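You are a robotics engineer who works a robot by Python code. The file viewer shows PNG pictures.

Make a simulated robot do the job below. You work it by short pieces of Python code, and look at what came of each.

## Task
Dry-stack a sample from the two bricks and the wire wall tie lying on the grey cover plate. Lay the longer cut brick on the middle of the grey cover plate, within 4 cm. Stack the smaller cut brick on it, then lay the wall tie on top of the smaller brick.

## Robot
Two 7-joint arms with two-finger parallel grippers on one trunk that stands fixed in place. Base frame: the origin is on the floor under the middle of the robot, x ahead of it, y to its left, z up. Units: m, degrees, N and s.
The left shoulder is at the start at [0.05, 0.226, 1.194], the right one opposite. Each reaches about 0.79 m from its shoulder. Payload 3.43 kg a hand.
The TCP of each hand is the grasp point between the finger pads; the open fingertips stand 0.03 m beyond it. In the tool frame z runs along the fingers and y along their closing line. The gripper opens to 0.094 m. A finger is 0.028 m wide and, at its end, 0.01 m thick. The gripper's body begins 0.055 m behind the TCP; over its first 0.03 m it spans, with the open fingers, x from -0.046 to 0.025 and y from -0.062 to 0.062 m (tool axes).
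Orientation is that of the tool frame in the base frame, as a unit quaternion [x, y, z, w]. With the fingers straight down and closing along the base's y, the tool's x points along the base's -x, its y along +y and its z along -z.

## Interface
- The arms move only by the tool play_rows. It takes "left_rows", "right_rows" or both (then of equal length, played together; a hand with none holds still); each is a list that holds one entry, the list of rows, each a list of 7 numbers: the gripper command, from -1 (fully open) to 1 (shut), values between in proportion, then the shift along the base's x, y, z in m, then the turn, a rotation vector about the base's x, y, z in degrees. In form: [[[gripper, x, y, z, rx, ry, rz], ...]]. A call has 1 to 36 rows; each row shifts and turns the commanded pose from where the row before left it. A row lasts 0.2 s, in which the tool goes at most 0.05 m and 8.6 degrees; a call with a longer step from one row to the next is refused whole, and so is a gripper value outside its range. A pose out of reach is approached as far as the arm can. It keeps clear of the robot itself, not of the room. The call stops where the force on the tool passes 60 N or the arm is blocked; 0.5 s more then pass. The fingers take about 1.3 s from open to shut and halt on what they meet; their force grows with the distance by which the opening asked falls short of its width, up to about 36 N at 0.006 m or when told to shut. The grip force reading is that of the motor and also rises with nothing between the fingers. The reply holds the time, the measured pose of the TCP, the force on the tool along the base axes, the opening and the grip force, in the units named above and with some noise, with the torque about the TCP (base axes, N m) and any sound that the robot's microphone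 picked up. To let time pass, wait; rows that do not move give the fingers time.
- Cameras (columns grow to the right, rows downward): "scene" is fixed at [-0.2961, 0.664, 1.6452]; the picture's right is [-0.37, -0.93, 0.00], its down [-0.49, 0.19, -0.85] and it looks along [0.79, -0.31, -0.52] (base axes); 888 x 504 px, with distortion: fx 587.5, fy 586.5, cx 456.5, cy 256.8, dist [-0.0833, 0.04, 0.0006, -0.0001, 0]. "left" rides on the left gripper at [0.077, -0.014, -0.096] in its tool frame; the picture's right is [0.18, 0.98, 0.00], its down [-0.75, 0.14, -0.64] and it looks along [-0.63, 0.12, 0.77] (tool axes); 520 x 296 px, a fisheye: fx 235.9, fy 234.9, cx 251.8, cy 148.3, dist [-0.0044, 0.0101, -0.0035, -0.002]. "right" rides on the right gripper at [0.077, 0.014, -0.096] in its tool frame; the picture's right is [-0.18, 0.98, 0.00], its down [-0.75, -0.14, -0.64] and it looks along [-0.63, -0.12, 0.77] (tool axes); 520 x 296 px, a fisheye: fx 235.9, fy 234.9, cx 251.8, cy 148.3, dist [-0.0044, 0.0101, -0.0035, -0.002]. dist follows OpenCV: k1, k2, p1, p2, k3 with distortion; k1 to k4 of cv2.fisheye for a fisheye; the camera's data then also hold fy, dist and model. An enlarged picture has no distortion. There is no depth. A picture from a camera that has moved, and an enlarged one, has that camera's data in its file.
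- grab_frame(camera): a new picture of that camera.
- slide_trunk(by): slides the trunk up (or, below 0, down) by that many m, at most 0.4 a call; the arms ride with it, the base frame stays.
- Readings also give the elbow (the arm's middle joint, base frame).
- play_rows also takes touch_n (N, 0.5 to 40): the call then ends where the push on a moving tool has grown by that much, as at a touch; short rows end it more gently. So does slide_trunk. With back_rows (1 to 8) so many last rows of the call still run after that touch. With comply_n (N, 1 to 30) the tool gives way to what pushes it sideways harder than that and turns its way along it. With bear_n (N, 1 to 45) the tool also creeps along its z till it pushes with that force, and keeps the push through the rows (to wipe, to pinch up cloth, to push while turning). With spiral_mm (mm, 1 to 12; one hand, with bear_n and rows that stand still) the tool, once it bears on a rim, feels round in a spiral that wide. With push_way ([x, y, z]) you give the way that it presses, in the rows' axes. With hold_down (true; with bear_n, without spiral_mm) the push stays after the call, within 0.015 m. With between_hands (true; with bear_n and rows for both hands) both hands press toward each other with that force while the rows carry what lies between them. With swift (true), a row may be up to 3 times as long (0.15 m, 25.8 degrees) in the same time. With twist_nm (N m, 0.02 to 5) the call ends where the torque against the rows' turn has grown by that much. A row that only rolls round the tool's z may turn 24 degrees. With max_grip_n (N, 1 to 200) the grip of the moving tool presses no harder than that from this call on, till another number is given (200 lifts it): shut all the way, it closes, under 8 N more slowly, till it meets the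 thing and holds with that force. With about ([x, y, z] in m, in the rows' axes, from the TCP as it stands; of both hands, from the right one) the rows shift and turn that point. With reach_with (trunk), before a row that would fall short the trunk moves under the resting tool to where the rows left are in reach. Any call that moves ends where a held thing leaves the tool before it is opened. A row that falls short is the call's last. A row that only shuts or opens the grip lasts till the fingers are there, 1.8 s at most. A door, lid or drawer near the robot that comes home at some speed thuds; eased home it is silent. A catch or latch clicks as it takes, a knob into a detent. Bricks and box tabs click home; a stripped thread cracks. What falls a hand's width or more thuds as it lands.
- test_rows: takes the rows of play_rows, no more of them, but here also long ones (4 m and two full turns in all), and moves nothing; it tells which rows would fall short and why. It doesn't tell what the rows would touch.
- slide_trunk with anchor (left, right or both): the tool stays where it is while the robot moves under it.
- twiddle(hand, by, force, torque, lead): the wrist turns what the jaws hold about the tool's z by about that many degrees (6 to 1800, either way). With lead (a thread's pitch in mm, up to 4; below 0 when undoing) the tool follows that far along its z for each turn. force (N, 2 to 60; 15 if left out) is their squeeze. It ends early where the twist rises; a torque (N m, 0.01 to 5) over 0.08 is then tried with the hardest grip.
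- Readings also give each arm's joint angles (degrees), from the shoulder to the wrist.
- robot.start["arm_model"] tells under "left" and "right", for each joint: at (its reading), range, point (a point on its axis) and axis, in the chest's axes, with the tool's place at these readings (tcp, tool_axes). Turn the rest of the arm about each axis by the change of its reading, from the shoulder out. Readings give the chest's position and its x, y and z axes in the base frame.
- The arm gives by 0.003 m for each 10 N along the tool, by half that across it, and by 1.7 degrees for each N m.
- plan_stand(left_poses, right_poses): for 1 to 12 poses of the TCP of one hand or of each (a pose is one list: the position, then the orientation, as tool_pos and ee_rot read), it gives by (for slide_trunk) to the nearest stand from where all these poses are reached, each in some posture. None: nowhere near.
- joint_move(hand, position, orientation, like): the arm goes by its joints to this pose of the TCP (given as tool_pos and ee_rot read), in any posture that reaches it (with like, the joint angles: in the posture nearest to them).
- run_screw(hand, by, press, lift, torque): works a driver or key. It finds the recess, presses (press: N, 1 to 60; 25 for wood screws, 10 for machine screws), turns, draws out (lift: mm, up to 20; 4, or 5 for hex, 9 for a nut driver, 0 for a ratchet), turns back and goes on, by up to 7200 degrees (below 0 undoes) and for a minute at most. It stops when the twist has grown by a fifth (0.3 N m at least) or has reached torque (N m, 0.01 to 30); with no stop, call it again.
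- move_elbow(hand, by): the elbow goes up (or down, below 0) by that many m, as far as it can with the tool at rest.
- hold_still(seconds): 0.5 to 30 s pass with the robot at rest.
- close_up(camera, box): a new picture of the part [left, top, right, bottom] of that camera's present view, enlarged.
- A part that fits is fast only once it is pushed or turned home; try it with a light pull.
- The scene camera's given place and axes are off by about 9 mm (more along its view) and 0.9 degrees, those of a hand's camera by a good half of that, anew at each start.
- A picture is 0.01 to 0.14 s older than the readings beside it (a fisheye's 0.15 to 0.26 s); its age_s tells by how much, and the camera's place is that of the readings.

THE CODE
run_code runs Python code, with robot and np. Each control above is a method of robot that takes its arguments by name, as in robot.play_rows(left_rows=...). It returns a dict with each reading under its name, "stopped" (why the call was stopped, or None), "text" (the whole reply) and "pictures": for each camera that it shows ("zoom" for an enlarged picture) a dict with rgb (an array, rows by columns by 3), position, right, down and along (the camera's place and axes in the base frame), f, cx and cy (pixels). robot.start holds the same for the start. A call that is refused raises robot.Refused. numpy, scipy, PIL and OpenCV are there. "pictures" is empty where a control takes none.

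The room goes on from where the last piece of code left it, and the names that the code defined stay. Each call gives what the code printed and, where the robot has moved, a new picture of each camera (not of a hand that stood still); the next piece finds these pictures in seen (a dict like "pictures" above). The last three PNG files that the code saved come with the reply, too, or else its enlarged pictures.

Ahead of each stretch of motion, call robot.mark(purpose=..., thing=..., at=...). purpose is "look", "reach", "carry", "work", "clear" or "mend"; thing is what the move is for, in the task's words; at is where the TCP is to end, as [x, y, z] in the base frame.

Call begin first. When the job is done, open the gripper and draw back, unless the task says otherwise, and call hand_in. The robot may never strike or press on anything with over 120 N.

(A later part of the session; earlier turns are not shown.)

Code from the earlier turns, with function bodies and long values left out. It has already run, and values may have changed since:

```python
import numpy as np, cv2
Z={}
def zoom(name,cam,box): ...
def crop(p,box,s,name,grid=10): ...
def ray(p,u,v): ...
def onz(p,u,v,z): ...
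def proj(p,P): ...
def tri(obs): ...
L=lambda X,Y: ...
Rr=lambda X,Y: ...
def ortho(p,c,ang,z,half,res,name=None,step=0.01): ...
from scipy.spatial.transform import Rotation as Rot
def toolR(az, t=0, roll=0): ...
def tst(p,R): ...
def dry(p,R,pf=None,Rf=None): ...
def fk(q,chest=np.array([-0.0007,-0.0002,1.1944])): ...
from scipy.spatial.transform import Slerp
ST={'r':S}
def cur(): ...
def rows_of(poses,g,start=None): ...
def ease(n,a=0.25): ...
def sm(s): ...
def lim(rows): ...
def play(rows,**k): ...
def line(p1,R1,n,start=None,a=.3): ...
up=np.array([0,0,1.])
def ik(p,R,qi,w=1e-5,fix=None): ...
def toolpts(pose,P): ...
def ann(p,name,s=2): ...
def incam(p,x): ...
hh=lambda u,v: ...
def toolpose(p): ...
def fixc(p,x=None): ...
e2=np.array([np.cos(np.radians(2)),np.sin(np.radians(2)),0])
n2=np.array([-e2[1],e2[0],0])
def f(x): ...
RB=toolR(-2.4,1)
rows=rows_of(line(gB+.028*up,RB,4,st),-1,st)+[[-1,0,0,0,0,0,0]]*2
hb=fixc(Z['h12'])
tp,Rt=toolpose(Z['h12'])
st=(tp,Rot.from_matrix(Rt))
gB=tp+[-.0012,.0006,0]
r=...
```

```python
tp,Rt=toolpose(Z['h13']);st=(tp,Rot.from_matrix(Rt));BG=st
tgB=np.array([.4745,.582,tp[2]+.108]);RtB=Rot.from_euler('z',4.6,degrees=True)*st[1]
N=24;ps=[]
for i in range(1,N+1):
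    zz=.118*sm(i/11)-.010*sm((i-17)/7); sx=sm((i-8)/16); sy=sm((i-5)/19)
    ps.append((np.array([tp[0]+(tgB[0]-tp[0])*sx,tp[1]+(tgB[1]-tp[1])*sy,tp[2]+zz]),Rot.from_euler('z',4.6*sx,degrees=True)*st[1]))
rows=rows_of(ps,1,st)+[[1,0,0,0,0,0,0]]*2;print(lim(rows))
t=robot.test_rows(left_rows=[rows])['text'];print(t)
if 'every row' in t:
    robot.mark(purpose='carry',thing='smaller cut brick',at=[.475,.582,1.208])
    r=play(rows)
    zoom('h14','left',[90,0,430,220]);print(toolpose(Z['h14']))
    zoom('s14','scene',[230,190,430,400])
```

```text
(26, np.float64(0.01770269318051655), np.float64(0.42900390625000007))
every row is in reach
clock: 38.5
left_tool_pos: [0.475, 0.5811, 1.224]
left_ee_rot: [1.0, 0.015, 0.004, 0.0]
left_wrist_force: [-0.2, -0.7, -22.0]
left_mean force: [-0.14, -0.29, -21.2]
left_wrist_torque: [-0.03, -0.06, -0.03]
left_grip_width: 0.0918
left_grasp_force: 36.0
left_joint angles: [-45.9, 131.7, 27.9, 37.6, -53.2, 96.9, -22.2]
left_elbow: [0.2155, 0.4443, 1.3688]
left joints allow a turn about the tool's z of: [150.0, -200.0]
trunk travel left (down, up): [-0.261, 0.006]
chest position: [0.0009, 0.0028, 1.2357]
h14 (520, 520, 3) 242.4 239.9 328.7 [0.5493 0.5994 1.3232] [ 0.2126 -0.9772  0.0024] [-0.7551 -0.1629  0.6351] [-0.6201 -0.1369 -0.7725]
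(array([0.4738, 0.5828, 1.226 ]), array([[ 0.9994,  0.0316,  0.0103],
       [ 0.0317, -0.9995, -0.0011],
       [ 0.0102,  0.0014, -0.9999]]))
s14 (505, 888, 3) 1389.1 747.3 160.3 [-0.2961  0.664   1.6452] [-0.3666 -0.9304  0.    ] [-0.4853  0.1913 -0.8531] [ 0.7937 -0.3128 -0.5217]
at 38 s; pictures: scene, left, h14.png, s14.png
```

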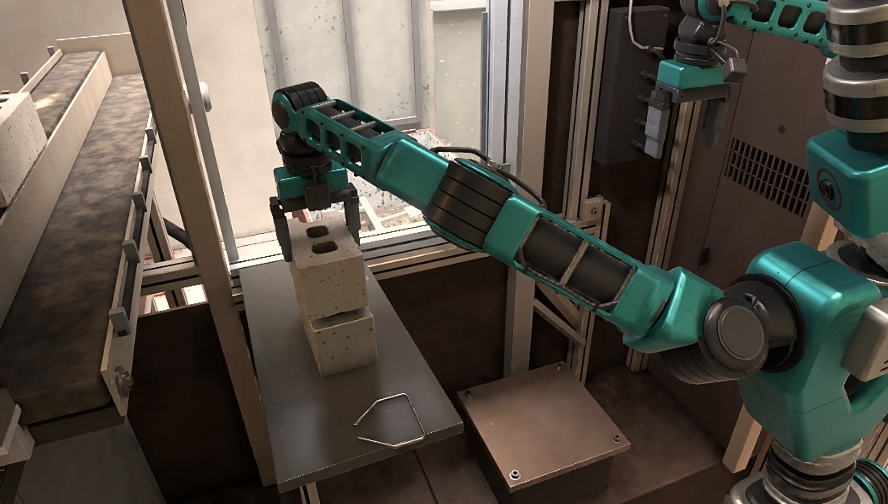

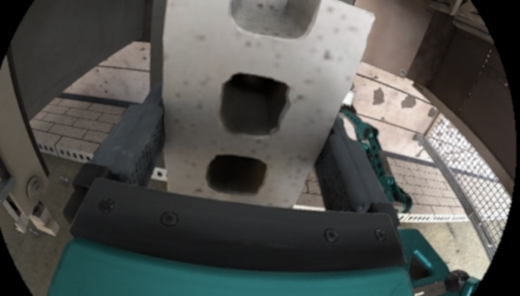

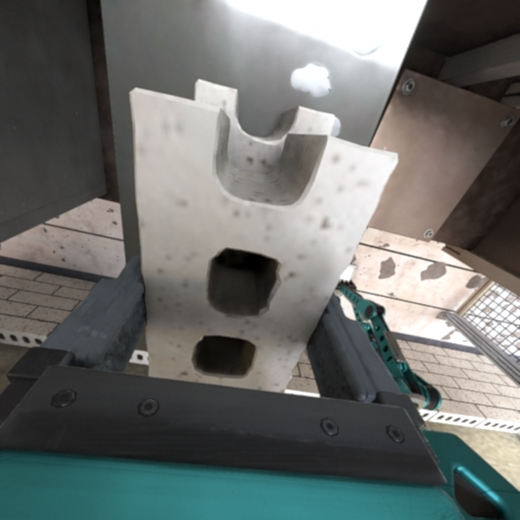

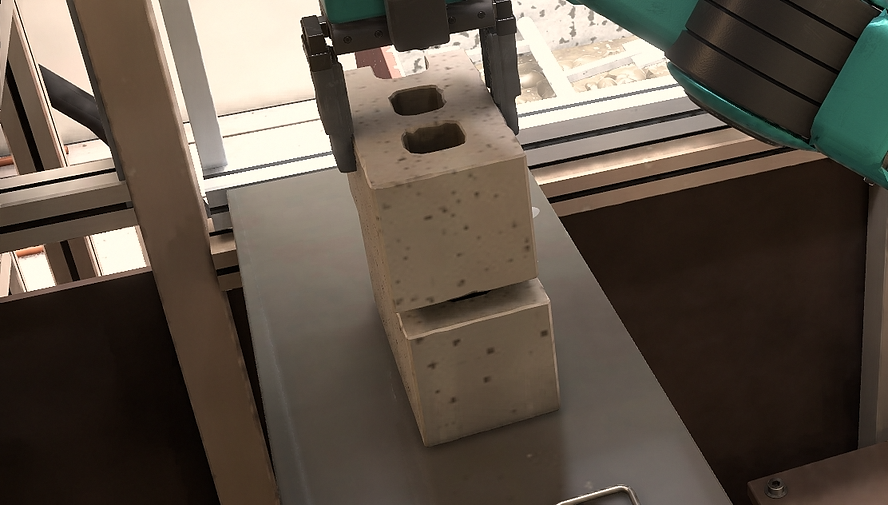

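```python
s14=Z['s14'];h14=fixc(Z['h14'])
a=np.array([onz(s14,409,339,1.110),onz(s14,550,303,1.110)]);b=np.array([onz(s14,395,314,1.129),onz(s14,537,279,1.129)])
af=np.array([onz(h14,196,79,1.110),onz(h14,336,115,1.110)]);bf=np.array([onz(h14,131,88,1.2185),onz(h14,398,154,1.2185)])
print(a,b,af,bf)
dy=((a-b)[:,1].mean()+(af-bf)[:,1].mean())/2;print(dy)
assert abs(dy)<.005
rows=[[1,0,float(dy)/2,-.004,0,0,0]]*2+[[1,0,0,-.004,0,0,0]]+[[1,0,0,-.002,0,0,0]]*9
r=play(rows,touch_n=16)
r=robot.hold_still(seconds=0.5);ST['r']=r;print(r['left_tool_pos'],r['left_wrist_force'],r['left_wrist_torque'])
```

```text
[[0.3994 0.6118 1.11  ]
 [0.403  0.5226 1.11  ]] [[0.4018 0.6174 1.129 ]
 [0.4051 0.5289 1.129 ]] [[0.5641 0.627  1.11  ]
 [0.5676 0.537  1.11  ]] [[0.5494 0.629  1.2185]
 [0.5527 0.5424 1.2185]]
-0.004836128128143602
clock: 41.0
left_tool_pos: [0.4737, 0.576, 1.2111]
left_ee_rot: [1.0, 0.016, 0.004, -0.001]
left_wrist_force: [-1.4, 0.3, -19.4]
left_wrist_torque: [-0.07, -0.03, 0.0]
left_grip_width: 0.0918
left_grasp_force: 36.5
left_joint angles: [-44.6, 130.1, 26.9, 42.7, -53.6, 94.0, -19.7]
left_elbow: [0.2044, 0.4511, 1.3681]
left joints allow a turn about the tool's z of: [150.0, -200.0]
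trunk travel left (down, up): [-0.263, 0.003]
chest position: [0.0005, 0.0024, 1.2355]
stopped in row 10 (left hand): the force on the tool changed by as much as was asked; the commanded pose now lies on the row's line, as far along as the tool got
[0.4734, 0.5759, 1.211] [0.7, -0.1, -20.6] [0.0, -0.17, 0.07]
at 42 s; pictures: scene, left
```

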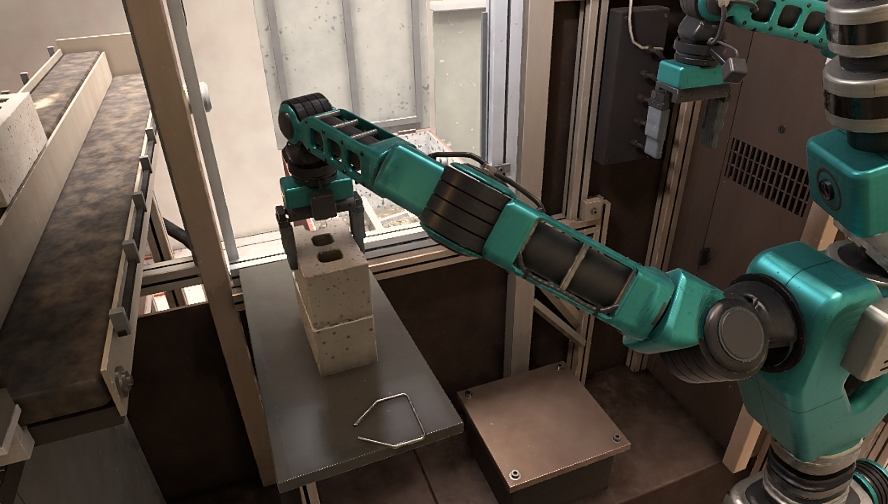

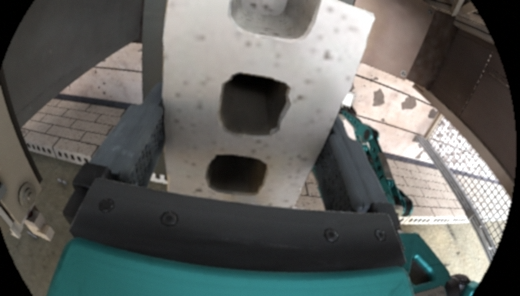

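```python
r=play([[1,.0003,.0007,-.002,0,0,0]]*3+[[1,0,0,0,0,0,0]]*2)
zoom('s15','scene',[260,200,410,390]);zT=zoom('sT2','scene',[335,375,475,465])
ortho(fixc(Z['h10']),(.27,.55),0,1.0235,(.11,.07),.00025,'a.png');
```

```text
clock: 42.6
left_tool_pos: [0.4737, 0.5759, 1.211]
left_ee_rot: [1.0, 0.015, 0.005, -0.001]
left_wrist_force: [-1.8, -0.5, -8.0]
left_mean force: [-3.5, -1.99, -9.54]
left_wrist_torque: [-0.52, 0.56, -0.01]
left_grip_width: 0.0918
left_grasp_force: 35.1
left_joint angles: [-45.2, 130.2, 27.1, 42.0, -53.3, 93.9, -20.1]
left_elbow: [0.2071, 0.4522, 1.3663]
left joints allow a turn about the tool's z of: [150.0, -200.0]
trunk travel left (down, up): [-0.263, 0.003]
chest position: [0.0001, 0.0009, 1.2352]
s15 (505, 888, 3) 1539.4 765.6 150.7 [-0.2961  0.664   1.6452] [-0.3666 -0.9304  0.    ] [-0.4853  0.1913 -0.8531] [ 0.7937 -0.3128 -0.5217]
sT2 (505, 888, 3) 3207.3 728.7 -648.5 [-0.2961  0.664   1.6452] [-0.3666 -0.9304  0.    ] [-0.4853  0.1913 -0.8531] [ 0.7937 -0.3128 -0.5217]
at 43 s; pictures: scene, s15.png, sT2.png, a.png
```

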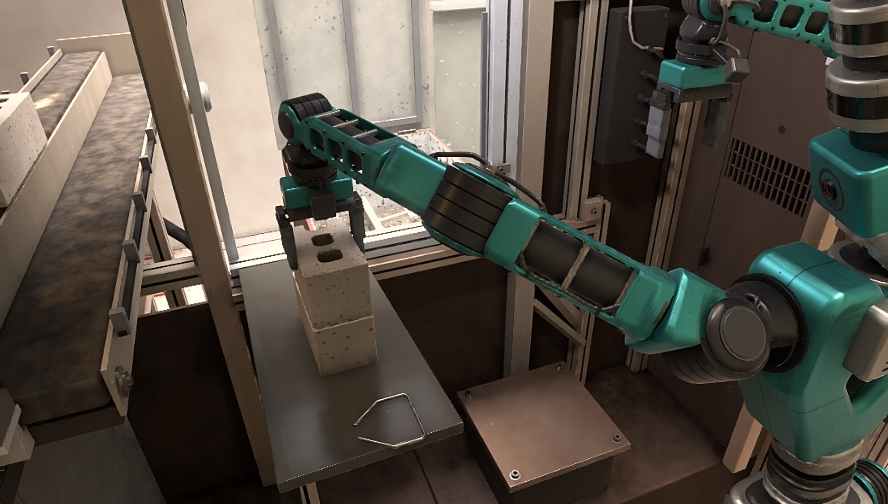

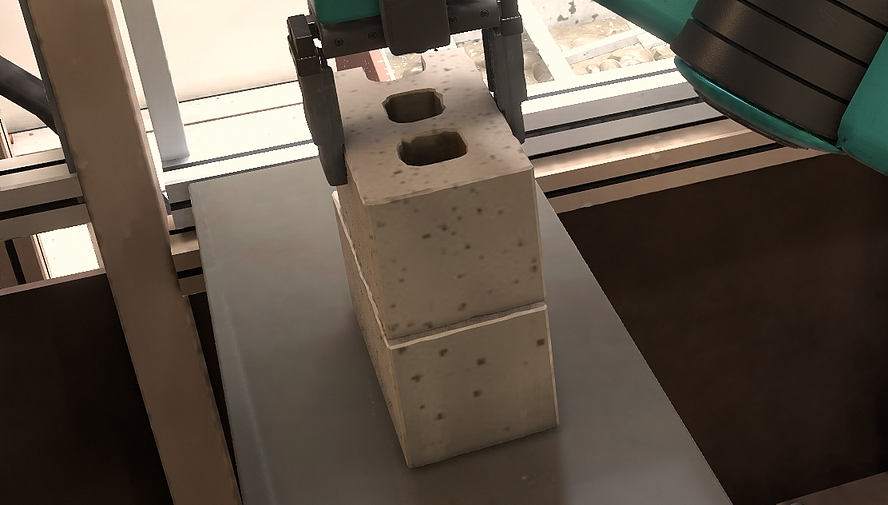

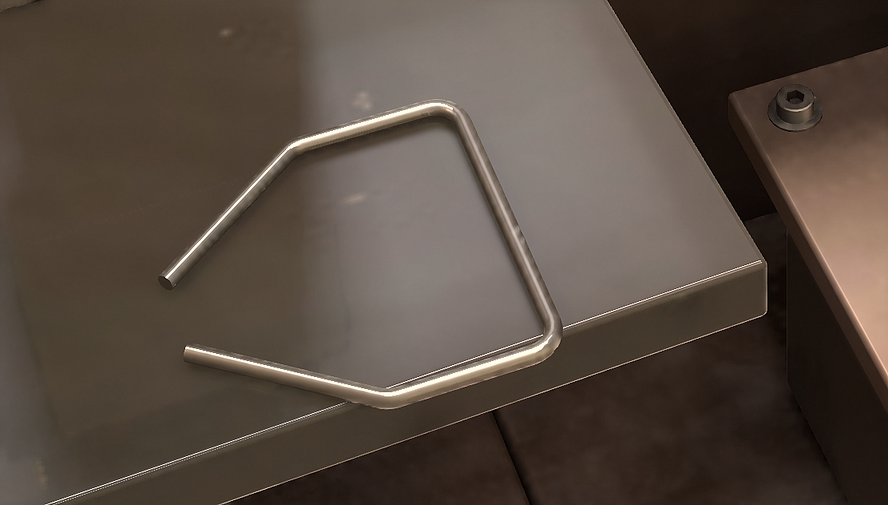

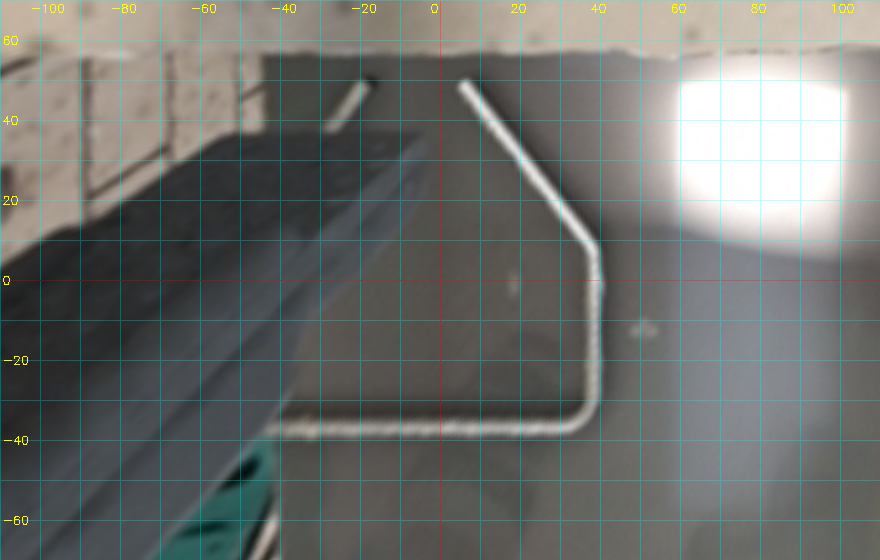

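```python
p,R=cur();RT=toolR(0,0);gT=np.array([.2655,.5115,1.052]);preT=gT+.035*up
pu=p+up*.04
ps1=[(p+up*z,R) for z in(.004,.012,.025,.04)]
def pathT(p,R):
    sl=Slerp([0,1],Rot.concatenate([R,RT]));N=16;ps=[];gs=[]
    for i in range(1,N+1):
        s=sm(i/11);q=p+(preT-p)*s;q[2]=p[2]+(preT[2]-p[2])*sm((i-6)/10)+.004*np.sin(np.pi*min(i/6,1))
        ps.append((q,sl(s)));gs.append(-1+1.3*sm((i-5)/8))
    return ps,gs
ps2,gs=pathT(pu,R)
later=[(gT,RT),(gT+.1*up,RT),(gT+[.03,0,.2],RT),(np.array([.38,.53,1.255]),RT),(np.array([.477,.54,1.255]),toolR(2,0)),(np.array([.477,.54,1.233]),toolR(2,0))]
t=robot.test_rows(left_rows=[rows_of(ps1+ps2+later,-1)])['text'];print(t,lim(rows_of(ps1+ps2,-1)))
if 'every row' in t:
    robot.mark(purpose='clear',thing='smaller cut brick',at=[float(x) for x in pu])
    r=play([[-1,0,0,0,0,0,0]]+rows_of(ps1,-1))
    if r['stopped'] is None and abs(r['left_wrist_force'][2])<4 and r['left_tool_pos'][2]>1.241:
        robot.mark(purpose='reach',thing='wall tie',at=[float(x) for x in gT])
        ps2,gs=pathT(*cur())
        r=play(rows_of(ps2,gs)+[[.3,0,0,0,0,0,0]]*2)
        zoom('h16','left',[130,20,400,200]);tp,Rt=toolpose(Z['h16']);print(tp,Rt)
        ortho(fixc(Z['h16']),(.27,.55),0,1.0225,(.11,.07),.00025,'a.png');
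```

```text
every row is in reach (20, np.float64(0.029703616519273855), np.float64(0.24686167770419293))
clock: 45.8
left_tool_pos: [0.4757, 0.5779, 1.2435]
left_ee_rot: [1.0, 0.015, 0.005, 0.0]
left_wrist_force: [-0.4, 0.6, -0.3]
left_wrist_torque: [-0.02, 0.02, -0.06]
left_grip_width: 0.0944
left_grasp_force: 0.1
left_joint angles: [-47.6, 134.3, 27.8, 31.7, -51.2, 99.5, -24.6]
left_elbow: [0.223, 0.4333, 1.37]
left joints allow a turn about the tool's z of: [150.0, -200.0]
trunk travel left (down, up): [-0.263, 0.004]
chest position: [0.0003, 0.0004, 1.2351]
clock: 49.4
left_tool_pos: [0.2664, 0.5121, 1.0881]
left_ee_rot: [1.0, 0.001, 0.003, -0.002]
left_wrist_force: [1.0, -0.9, -0.6]
left_mean force: [-0.25, -0.18, -0.11]
left_wrist_torque: [0.0, 0.01, 0.0]
left_grip_width: 0.0325
left_grasp_force: 0.1
left_joint angles: [40.2, 117.7, -50.0, 113.9, -73.3, 75.9, 2.1]
left_elbow: [-0.0241, 0.5015, 1.3396]
left joints allow a turn about the tool's z of: [170.0, -200.0]
trunk travel left (down, up): [-0.263, 0.004]
chest position: [-0.0003, 0.0001, 1.2365]
h16 (520, 520, 3) 353.4 226.8 341.3 [0.3422 0.5271 1.1832] [ 0.1843 -0.9828 -0.0021] [-0.7567 -0.1432  0.6379] [-0.6272 -0.116  -0.7702]
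[0.2658 0.513  1.0863] [[ 1.      0.0027  0.0058]
 [ 0.0027 -1.      0.0023]
 [ 0.0058 -0.0023 -1.    ]]
at 49 s; pictures: scene, left, h16.png, a.png
```

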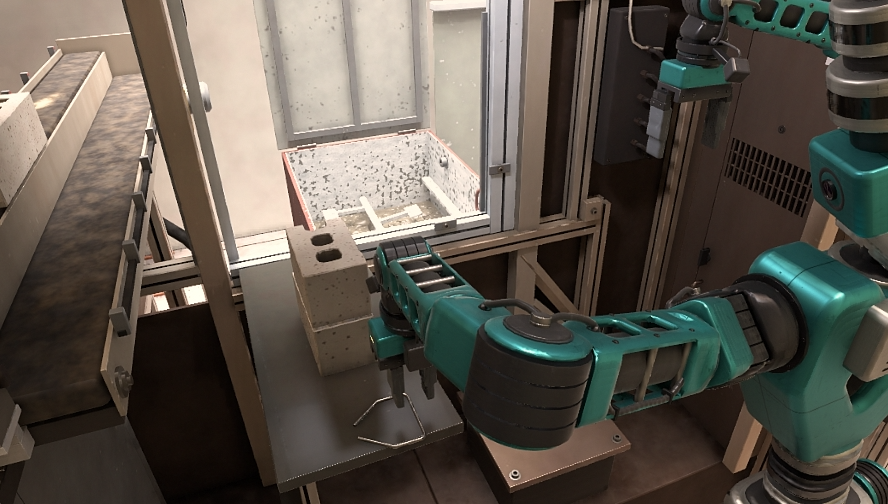

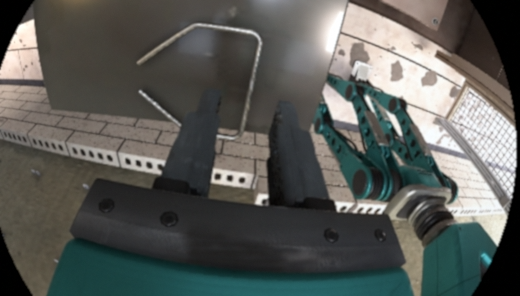

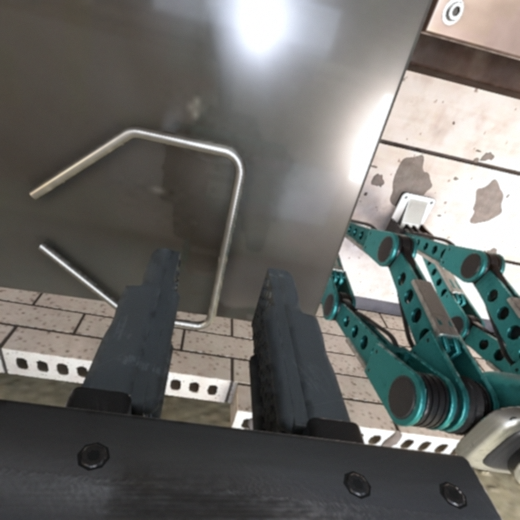

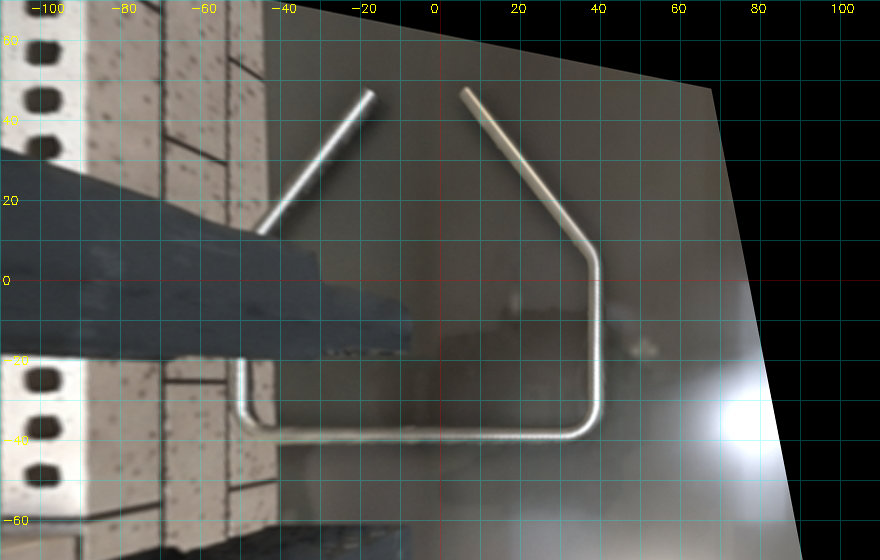

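```python
rows=[[.3,-.0003,-.0003,-.005,0,0,0]]*6+[[.3,0,0,-.0015,0,0,0]]*9
r=play(rows,touch_n=3)
print(toolpose(r['pictures']['left']))
if r['stopped'] and r['left_tool_pos'][2]<1.056:
    r=play([[.3,0,0,.0005,0,0,0],[1,0,0,0,0,0,0],[1,0,0,0,0,0,0],[1,0,0,0,0,0,0]])
zoom('h17','left',[100,0,400,200]);zoom('s17','scene',[335,365,475,465]);
```

```text
clock: 52.6
left_tool_pos: [0.2641, 0.5118, 1.0501]
left_ee_rot: [1.0, 0.001, 0.003, -0.002]
left_wrist_force: [0.7, -0.6, 0.6]
left_wrist_torque: [-0.04, 0.0, 0.02]
left_grip_width: 0.0325
left_grasp_force: 0.4
left_joint angles: [38.6, 116.2, -55.0, 114.9, -76.5, 69.8, 3.2]
left_elbow: [-0.0163, 0.5056, 1.3363]
left joints allow a turn about the tool's z of: [170.0, -200.0]
trunk travel left (down, up): [-0.263, 0.004]
chest position: [-0.0002, 0.0001, 1.2364]
stopped in row 13 (left hand): the force on the tool changed by as much as was asked; the commanded pose now lies on the row's line, as far along as the tool got
Traceback (most recent call last):
  File "code41", line 4, in <module>
    print(toolpose(r['pictures']['left']))
                   ~~~~~~~~~~~~~^^^^^^^^
KeyError: 'left'
at 53 s; pictures: scene, left
```

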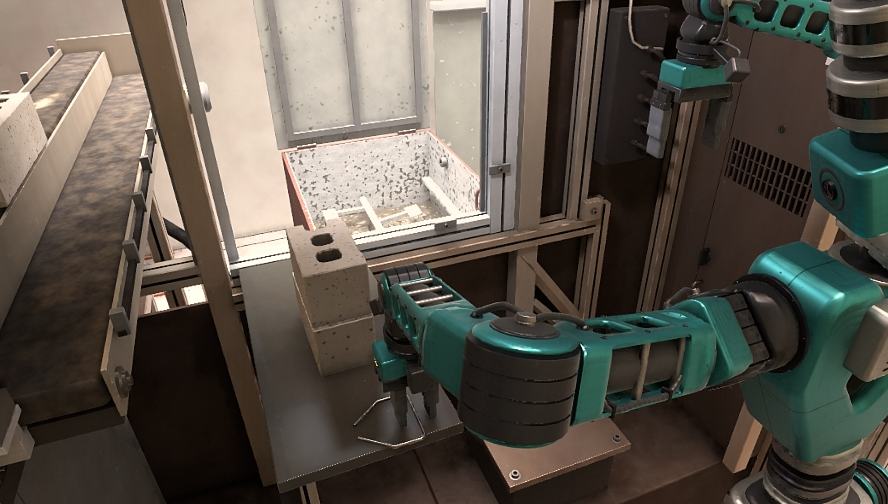

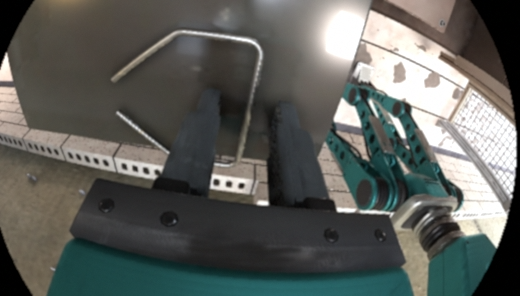

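```python
r=play([[1,0,0,0,0,0,0]]*3)
zoom('h17','left',[100,0,400,200]);zoom('s17','scene',[335,365,475,465]);print(toolpose(Z['h17']))
```

```text
clock: 53.7
left_tool_pos: [0.2642, 0.5111, 1.0499]
left_ee_rot: [1.0, 0.001, 0.003, -0.001]
left_wrist_force: [0.1, 0.0, -0.3]
left_mean force: [-0.03, -0.01, 0.49]
left_wrist_torque: [0.0, 0.05, 0.0]
left_grip_width: 0.0034
left_grasp_force: 35.9
left_joint angles: [38.6, 116.1, -55.0, 114.7, -76.5, 69.8, 3.0]
left_elbow: [-0.0155, 0.504, 1.3366]
left joints allow a turn about the tool's z of: [170.0, -200.0]
trunk travel left (down, up): [-0.263, 0.004]
chest position: [-0.0002, 0.0002, 1.2365]
h17 (520, 520, 3) 293.3 264.2 351.1 [0.3397 0.5257 1.1467] [ 0.1851 -0.9827 -0.0033] [-0.7563 -0.1447  0.638 ] [-0.6274 -0.1156 -0.7701]
s17 (505, 888, 3) 2890.9 700.6 -534.7 [-0.2961  0.664   1.6452] [-0.3666 -0.9304  0.    ] [-0.4853  0.1913 -0.8531] [ 0.7937 -0.3128 -0.5217]
(array([0.2633, 0.5117, 1.0498]), array([[ 1.    ,  0.0035,  0.0054],
       [ 0.0035, -1.    ,  0.0035],
       [ 0.0054, -0.0035, -1.    ]]))
at 54 s; pictures: scene, left, h17.png, s17.png
```

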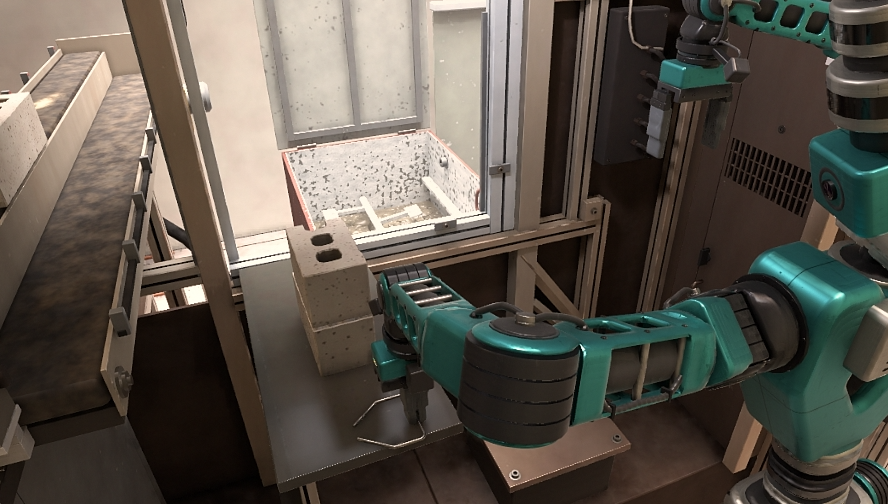

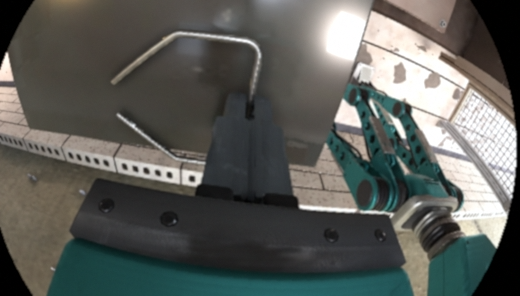

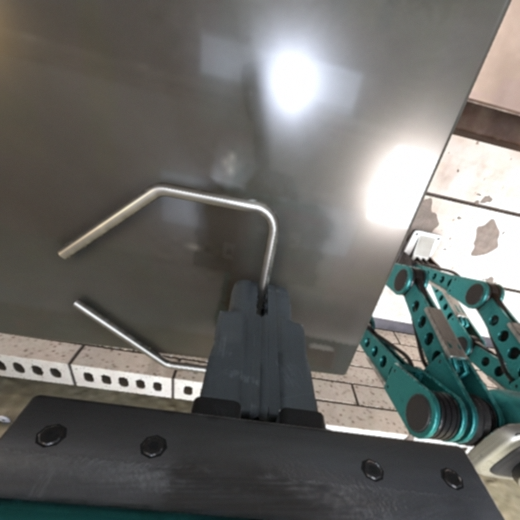

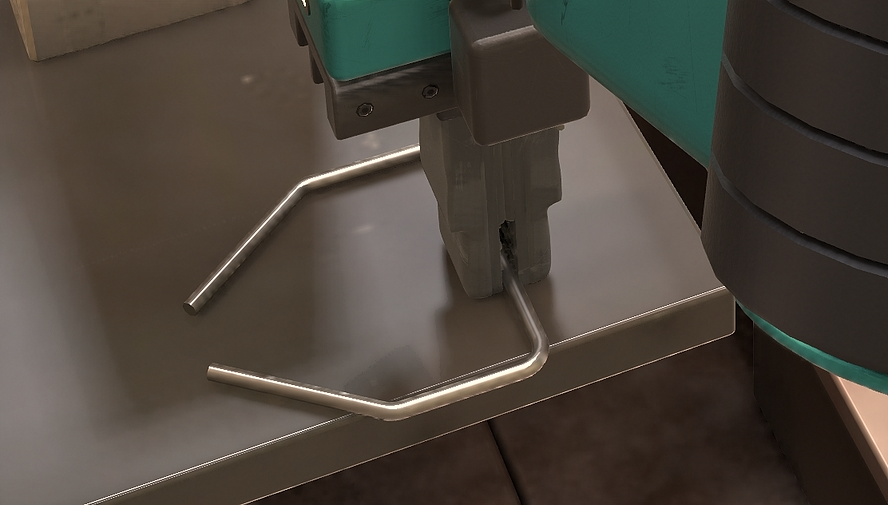

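```python
p,R=cur();plT=np.array([.476,.541,1.233])
robot.mark(purpose='carry',thing='wall tie',at=[float(x) for x in plT])
N=13;ps=[]
for i in range(1,N+1):
    s=sm((i-6)/7);ps.append((p+np.array([.05*s,.008*s,.205*sm(i/N)]),R))
r=play(rows_of(ps,1)+[[1,0,0,0,0,0,0]])
zoom('h18','left',[100,0,400,200]);zoom('s18','scene',[260,150,460,390]);print(toolpose(Z['h18']))
```

```text
clock: 56.6
left_tool_pos: [0.3149, 0.5195, 1.2535]
left_ee_rot: [1.0, 0.0, 0.002, -0.001]
left_wrist_force: [0.5, -0.5, -0.3]
left_wrist_torque: [-0.01, 0.01, 0.0]
left_grip_width: 0.0034
left_grasp_force: 36.1
left_joint angles: [16.6, 119.8, -6.9, 91.5, -60.9, 99.6, -2.2]
left_elbow: [0.0272, 0.4879, 1.3845]
left joints allow a turn about the tool's z of: [170.0, -190.0]
trunk travel left (down, up): [-0.263, 0.004]
chest position: [-0.0001, 0.0001, 1.2367]
h18 (520, 520, 3) 293.3 264.2 351.1 [0.3899 0.5331 1.3502] [ 0.185  -0.9827 -0.0012] [-0.7557 -0.143   0.639 ] [-0.6283 -0.1173 -0.7691]
s18 (505, 888, 3) 1218.3 646.6 224.5 [-0.2961  0.664   1.6452] [-0.3666 -0.9304  0.    ] [-0.4853  0.1913 -0.8531] [ 0.7937 -0.3128 -0.5217]
(array([0.3134, 0.5189, 1.2534]), array([[ 1.    ,  0.0034,  0.0044],
       [ 0.0034, -1.    ,  0.0011],
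       [ 0.0044, -0.0011, -1.    ]]))
at 57 s; pictures: scene, left, h18.png, s18.png
```

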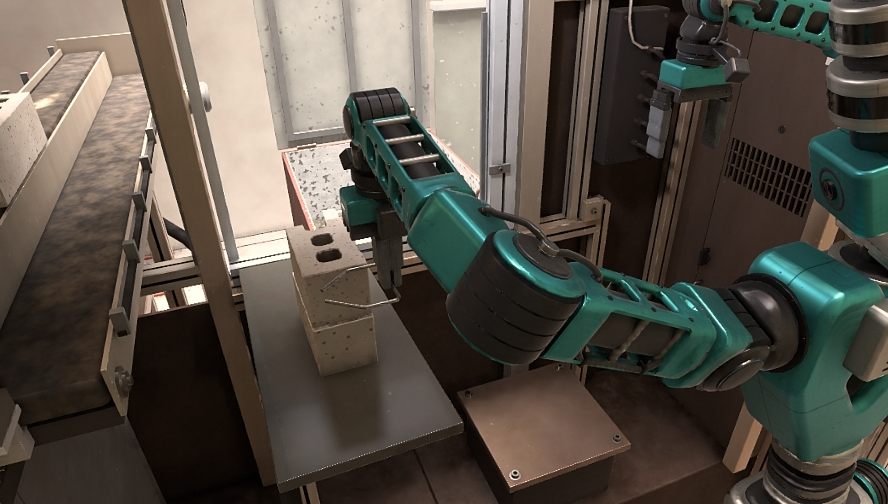

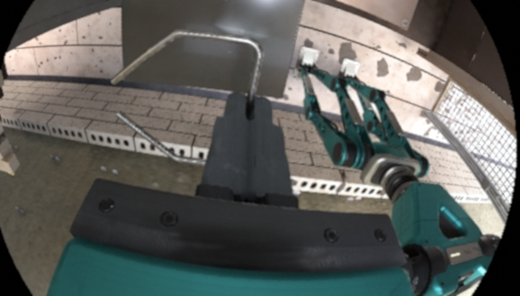

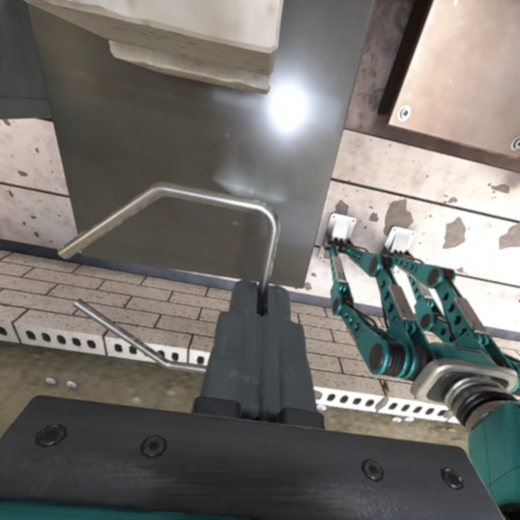

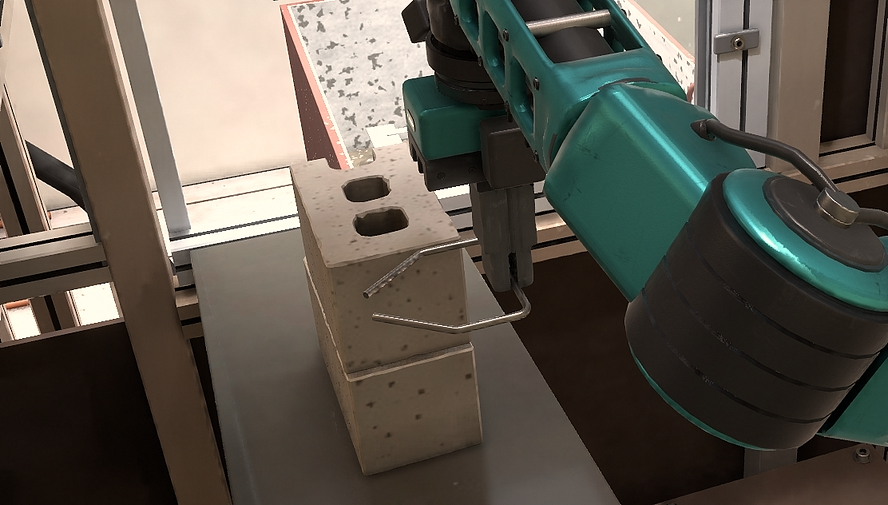

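```python
h18=fixc(Z['h18']);c=onz(h18,277,51,1.201);print(c)
cBt=c+.0755*e2+.045*n2;print('B centre',cBt)
tp,Rt=toolpose(Z['h18']);st=(tp,Rot.from_matrix(Rt))
plT=cBt-.036*n2-.001*e2;plT[2]=1.233;print(plT);assert np.linalg.norm(plT[:2]-[.476,.541])<.01
robot.mark(purpose='carry',thing='wall tie',at=[float(x) for x in plT])
ps=line(plT+up*.016,Rot.from_euler('z',1.8,degrees=True)*st[1],9,st,.4)
ps=[(q+up*.005*np.sin(np.pi*(i+1)/9),Q) for i,(q,Q) in enumerate(ps)]
rows=rows_of(ps,1,st);t=robot.test_rows(left_rows=[rows])['text'];print(t)
if 'every row' in t:
    r=play(rows)
    r=play([[1,0,0,-.004,0,0,0]]*2+[[1,0,0,-.0015,0,0,0]]*10,touch_n=3)
zoom('h19','left',[100,0,400,200]);zoom('s19','scene',[260,180,420,330]);print(toolpose(Z['h19']))
```

```text
[0.4031 0.5286 1.201 ]
B centre [0.477  0.5762 1.201 ]
[0.4772 0.5402 1.233 ]
every row is in reach
clock: 58.9
left_tool_pos: [0.4784, 0.5399, 1.2499]
left_ee_rot: [1.0, 0.017, 0.002, -0.002]
left_wrist_force: [0.3, 0.1, 0.1]
left_wrist_torque: [-0.04, 0.02, -0.01]
left_grip_width: 0.0034
left_grasp_force: 36.2
left_joint angles: [-39.5, 136.4, 19.2, 44.6, -45.9, 95.5, -17.1]
left_elbow: [0.2054, 0.4302, 1.3975]
left joints allow a turn about the tool's z of: [160.0, -190.0]
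trunk travel left (down, up): [-0.263, 0.004]
chest position: [-0.0002, 0.0002, 1.2367]
clock: 61.3
left_tool_pos: [0.478, 0.5398, 1.2351]
left_ee_rot: [1.0, 0.018, 0.001, -0.003]
left_wrist_force: [-0.2, 0.3, 0.8]
left_wrist_torque: [-0.01, -0.03, 0.01]
left_grip_width: 0.0034
left_grasp_force: 35.8
left_joint angles: [-38.9, 135.0, 18.5, 48.2, -46.4, 92.8, -15.7]
left_elbow: [0.2022, 0.435, 1.3925]
left joints allow a turn about the tool's z of: [160.0, -190.0]
trunk travel left (down, up): [-0.263, 0.003]
chest position: [-0.0002, 0.0002, 1.2367]
stopped in row 10 (left hand): the force on the tool changed by as much as was asked; the commanded pose now lies on the row's line, as far along as the tool got
h19 (520, 520, 3) 293.3 264.2 351.1 [0.5523 0.5572 1.3314] [ 0.2174 -0.976  -0.003 ] [-0.7505 -0.169   0.6389] [-0.624  -0.1367 -0.7693]
s19 (505, 888, 3) 1953.4 834.7 258.6 [-0.2961  0.664   1.6452] [-0.3666 -0.9304  0.    ] [-0.4853  0.1913 -0.8531] [ 0.7937 -0.3128 -0.5217]
(array([0.4763, 0.5406, 1.2346]), array([[ 0.9993,  0.0365,  0.0043],
       [ 0.0364, -0.9993,  0.003 ],
       [ 0.0044, -0.0029, -1.    ]]))
at 61 s; pictures: scene, left, h19.png, s19.png
```

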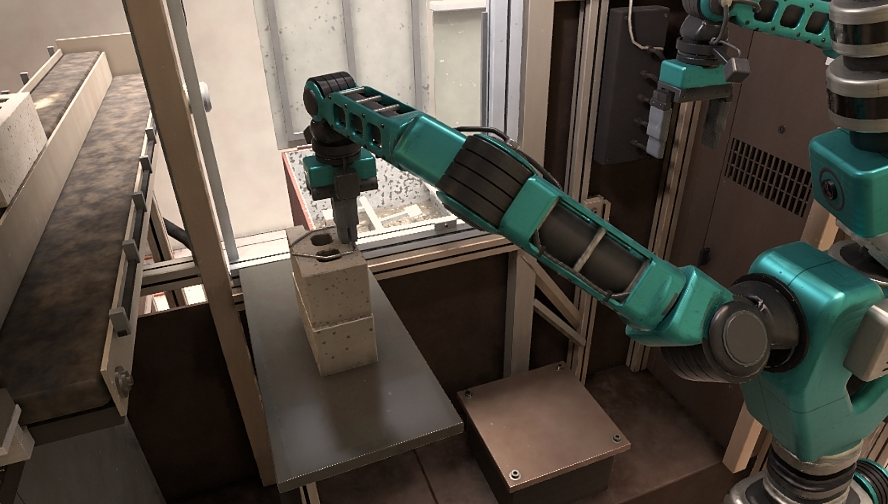

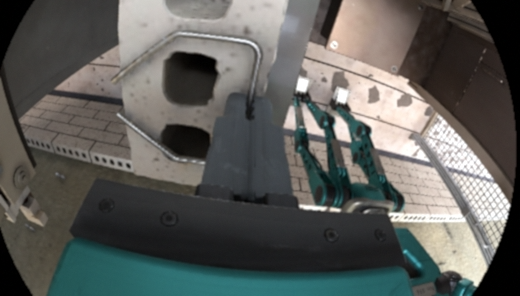

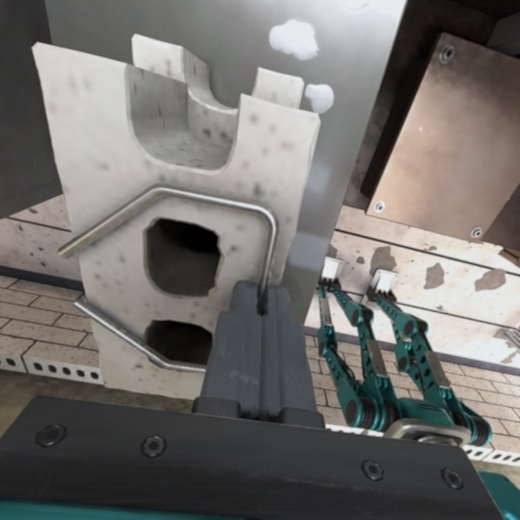

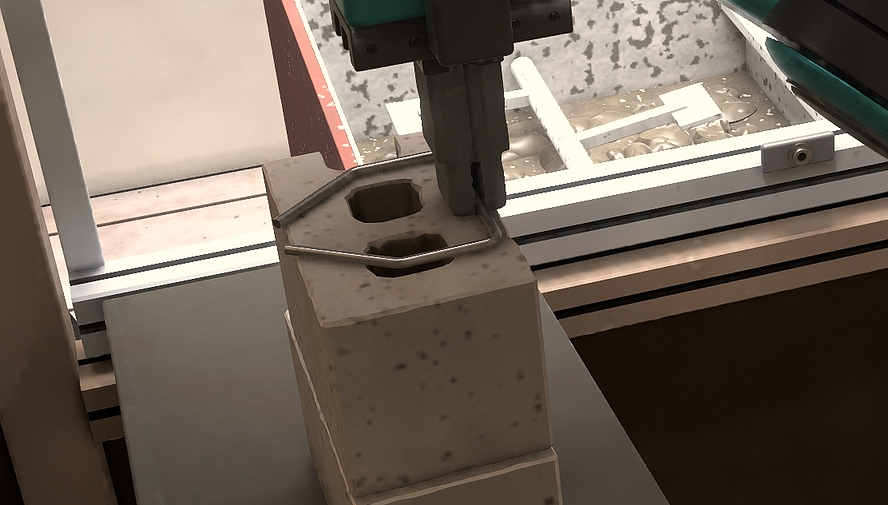

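```python
p,R=cur();end=np.array([.35,.42,1.295]);N=12;ps=[];gs=[]
for i in range(1,N+1):
    s=sm((i-3)/9);q=p+(end-p)*s;q[2]=p[2]+.03*sm(i/4)+(end[2]-p[2]-.03)*sm((i-3)/8)
    ps.append((q,R));gs.append(.5-1.5*sm((i-4)/6))
rows=[[.5,0,0,0,0,0,0]]+rows_of(ps,gs)
t=robot.test_rows(left_rows=[rows])['text'];print(t)
if 'every row' in t:
    robot.mark(purpose='clear',thing='wall tie',at=[float(x) for x in end])
    r=play(rows)
    robot.hold_still(seconds=1.5)
zoom('s20','scene',[200,200,520,504]);zoom('s21','scene',[260,210,420,390]);zoom('h20','left',[0,0,520,296]);
```

```text
every row is in reach
clock: 64.7
left_tool_pos: [0.3485, 0.4201, 1.2958]
left_ee_rot: [1.0, 0.017, 0.002, -0.003]
left_wrist_force: [-0.6, -0.2, 1.3]
left_wrist_torque: [-0.02, 0.02, 0.0]
left_grip_width: 0.0938
left_grasp_force: 0.1
left_joint angles: [3.1, 131.0, 8.9, 94.8, -48.2, 96.3, 11.5]
left_elbow: [0.0625, 0.4525, 1.4395]
left joints allow a turn about the tool's z of: [190.0, -170.0]
trunk travel left (down, up): [-0.263, 0.003]
chest position: [-0.0003, 0.0002, 1.2367]
s20 (505, 888, 3) 950.6 604.8 93.6 [-0.2961  0.664   1.6452] [-0.3666 -0.9304  0.    ] [-0.4853  0.1913 -0.8531] [ 0.7937 -0.3128 -0.5217]
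s21 (505, 888, 3) 1625.6 769.7 130.9 [-0.2961  0.664   1.6452] [-0.3666 -0.9304  0.    ] [-0.4853  0.1913 -0.8531] [ 0.7937 -0.3128 -0.5217]
h20 (520, 520, 3) 121.2 259.8 259.8 [0.424  0.4373 1.3917] [ 0.2166 -0.9763 -0.003 ] [-0.7514 -0.1687  0.638 ] [-0.6233 -0.1359 -0.7701]
at 66 s; pictures: scene, left, s20.png, s21.png, h20.png
```

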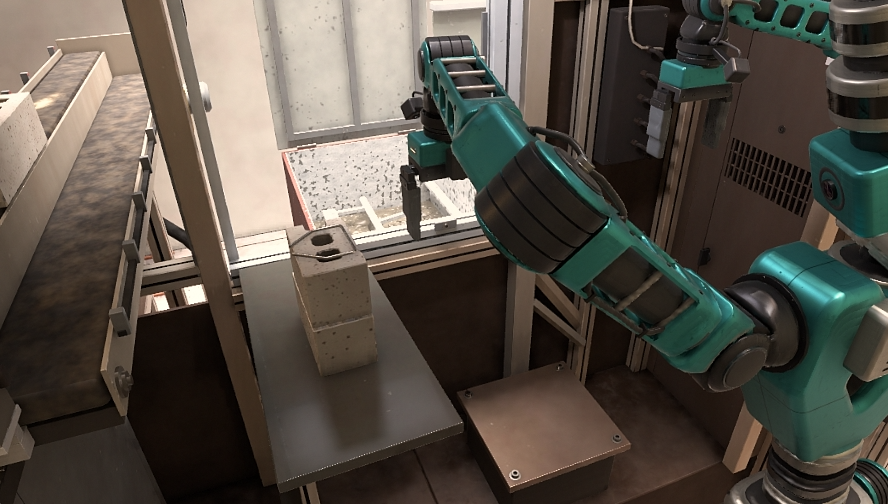

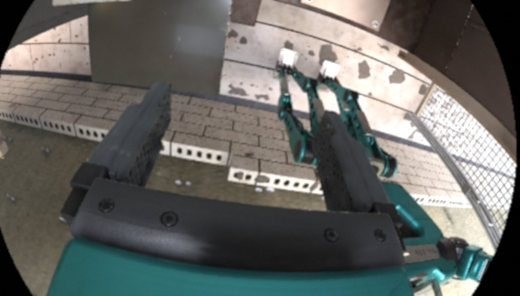

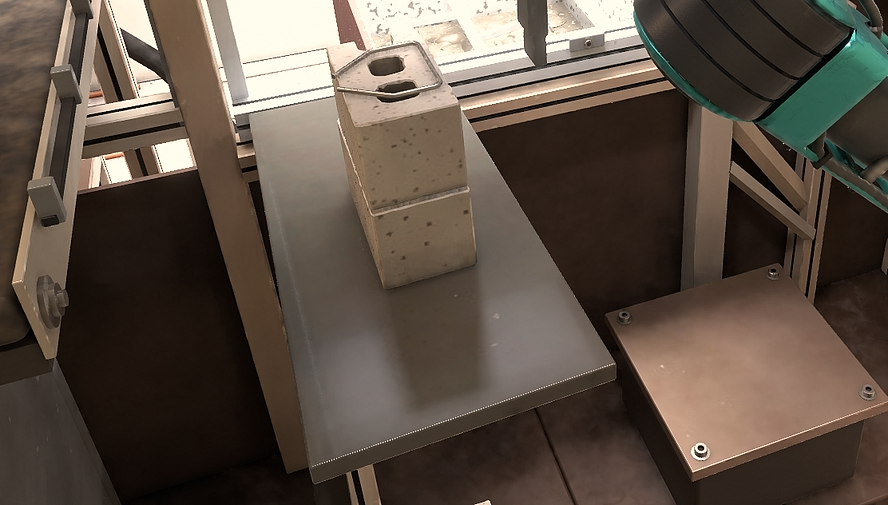

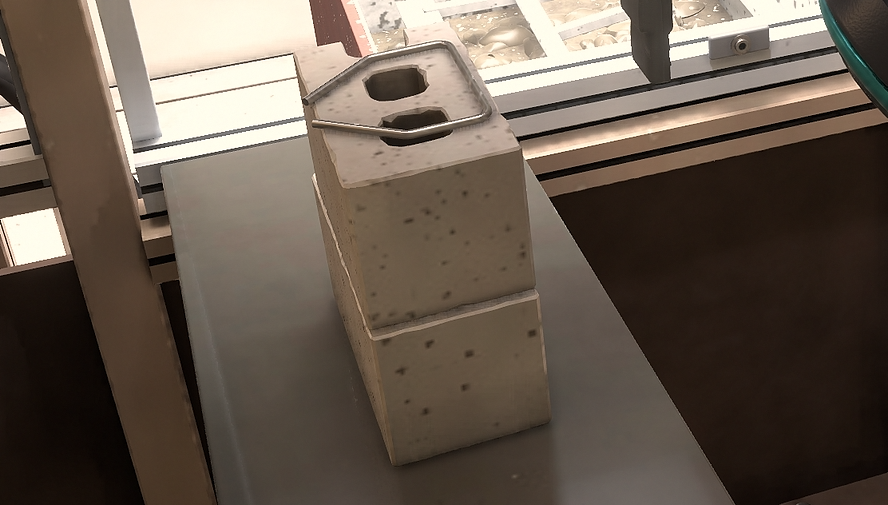

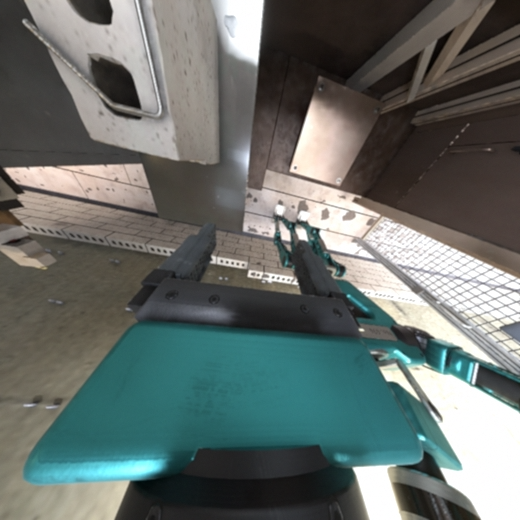

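```python
s=Z['s20'];z=1.027
pc=np.array([onz(s,*uv,z) for uv in [(311,467),(616,363),(441,76),(250,114)]]);print(pc,pc.mean(0))
a=np.array([onz(s,385,289,z),onz(s,476,264,z)]);ca=a.mean(0)+.085*e2;print(a,ca,np.linalg.norm(ca-pc.mean(0)))
```

```text
[[0.2208 0.7    1.027 ]
 [0.2317 0.4457 1.027 ]
 [0.7619 0.4733 1.027 ]
 [0.7572 0.7082 1.027 ]] [0.4929 0.5818 1.027 ]
[[0.3945 0.6123 1.027 ]
 [0.397  0.5243 1.027 ]] [0.4807 0.5712 1.027 ] 0.01614431782016253
at 66 s; pictures: none, as the robot has not moved
```

Request:
hand_in()

```text
Handed in.
```

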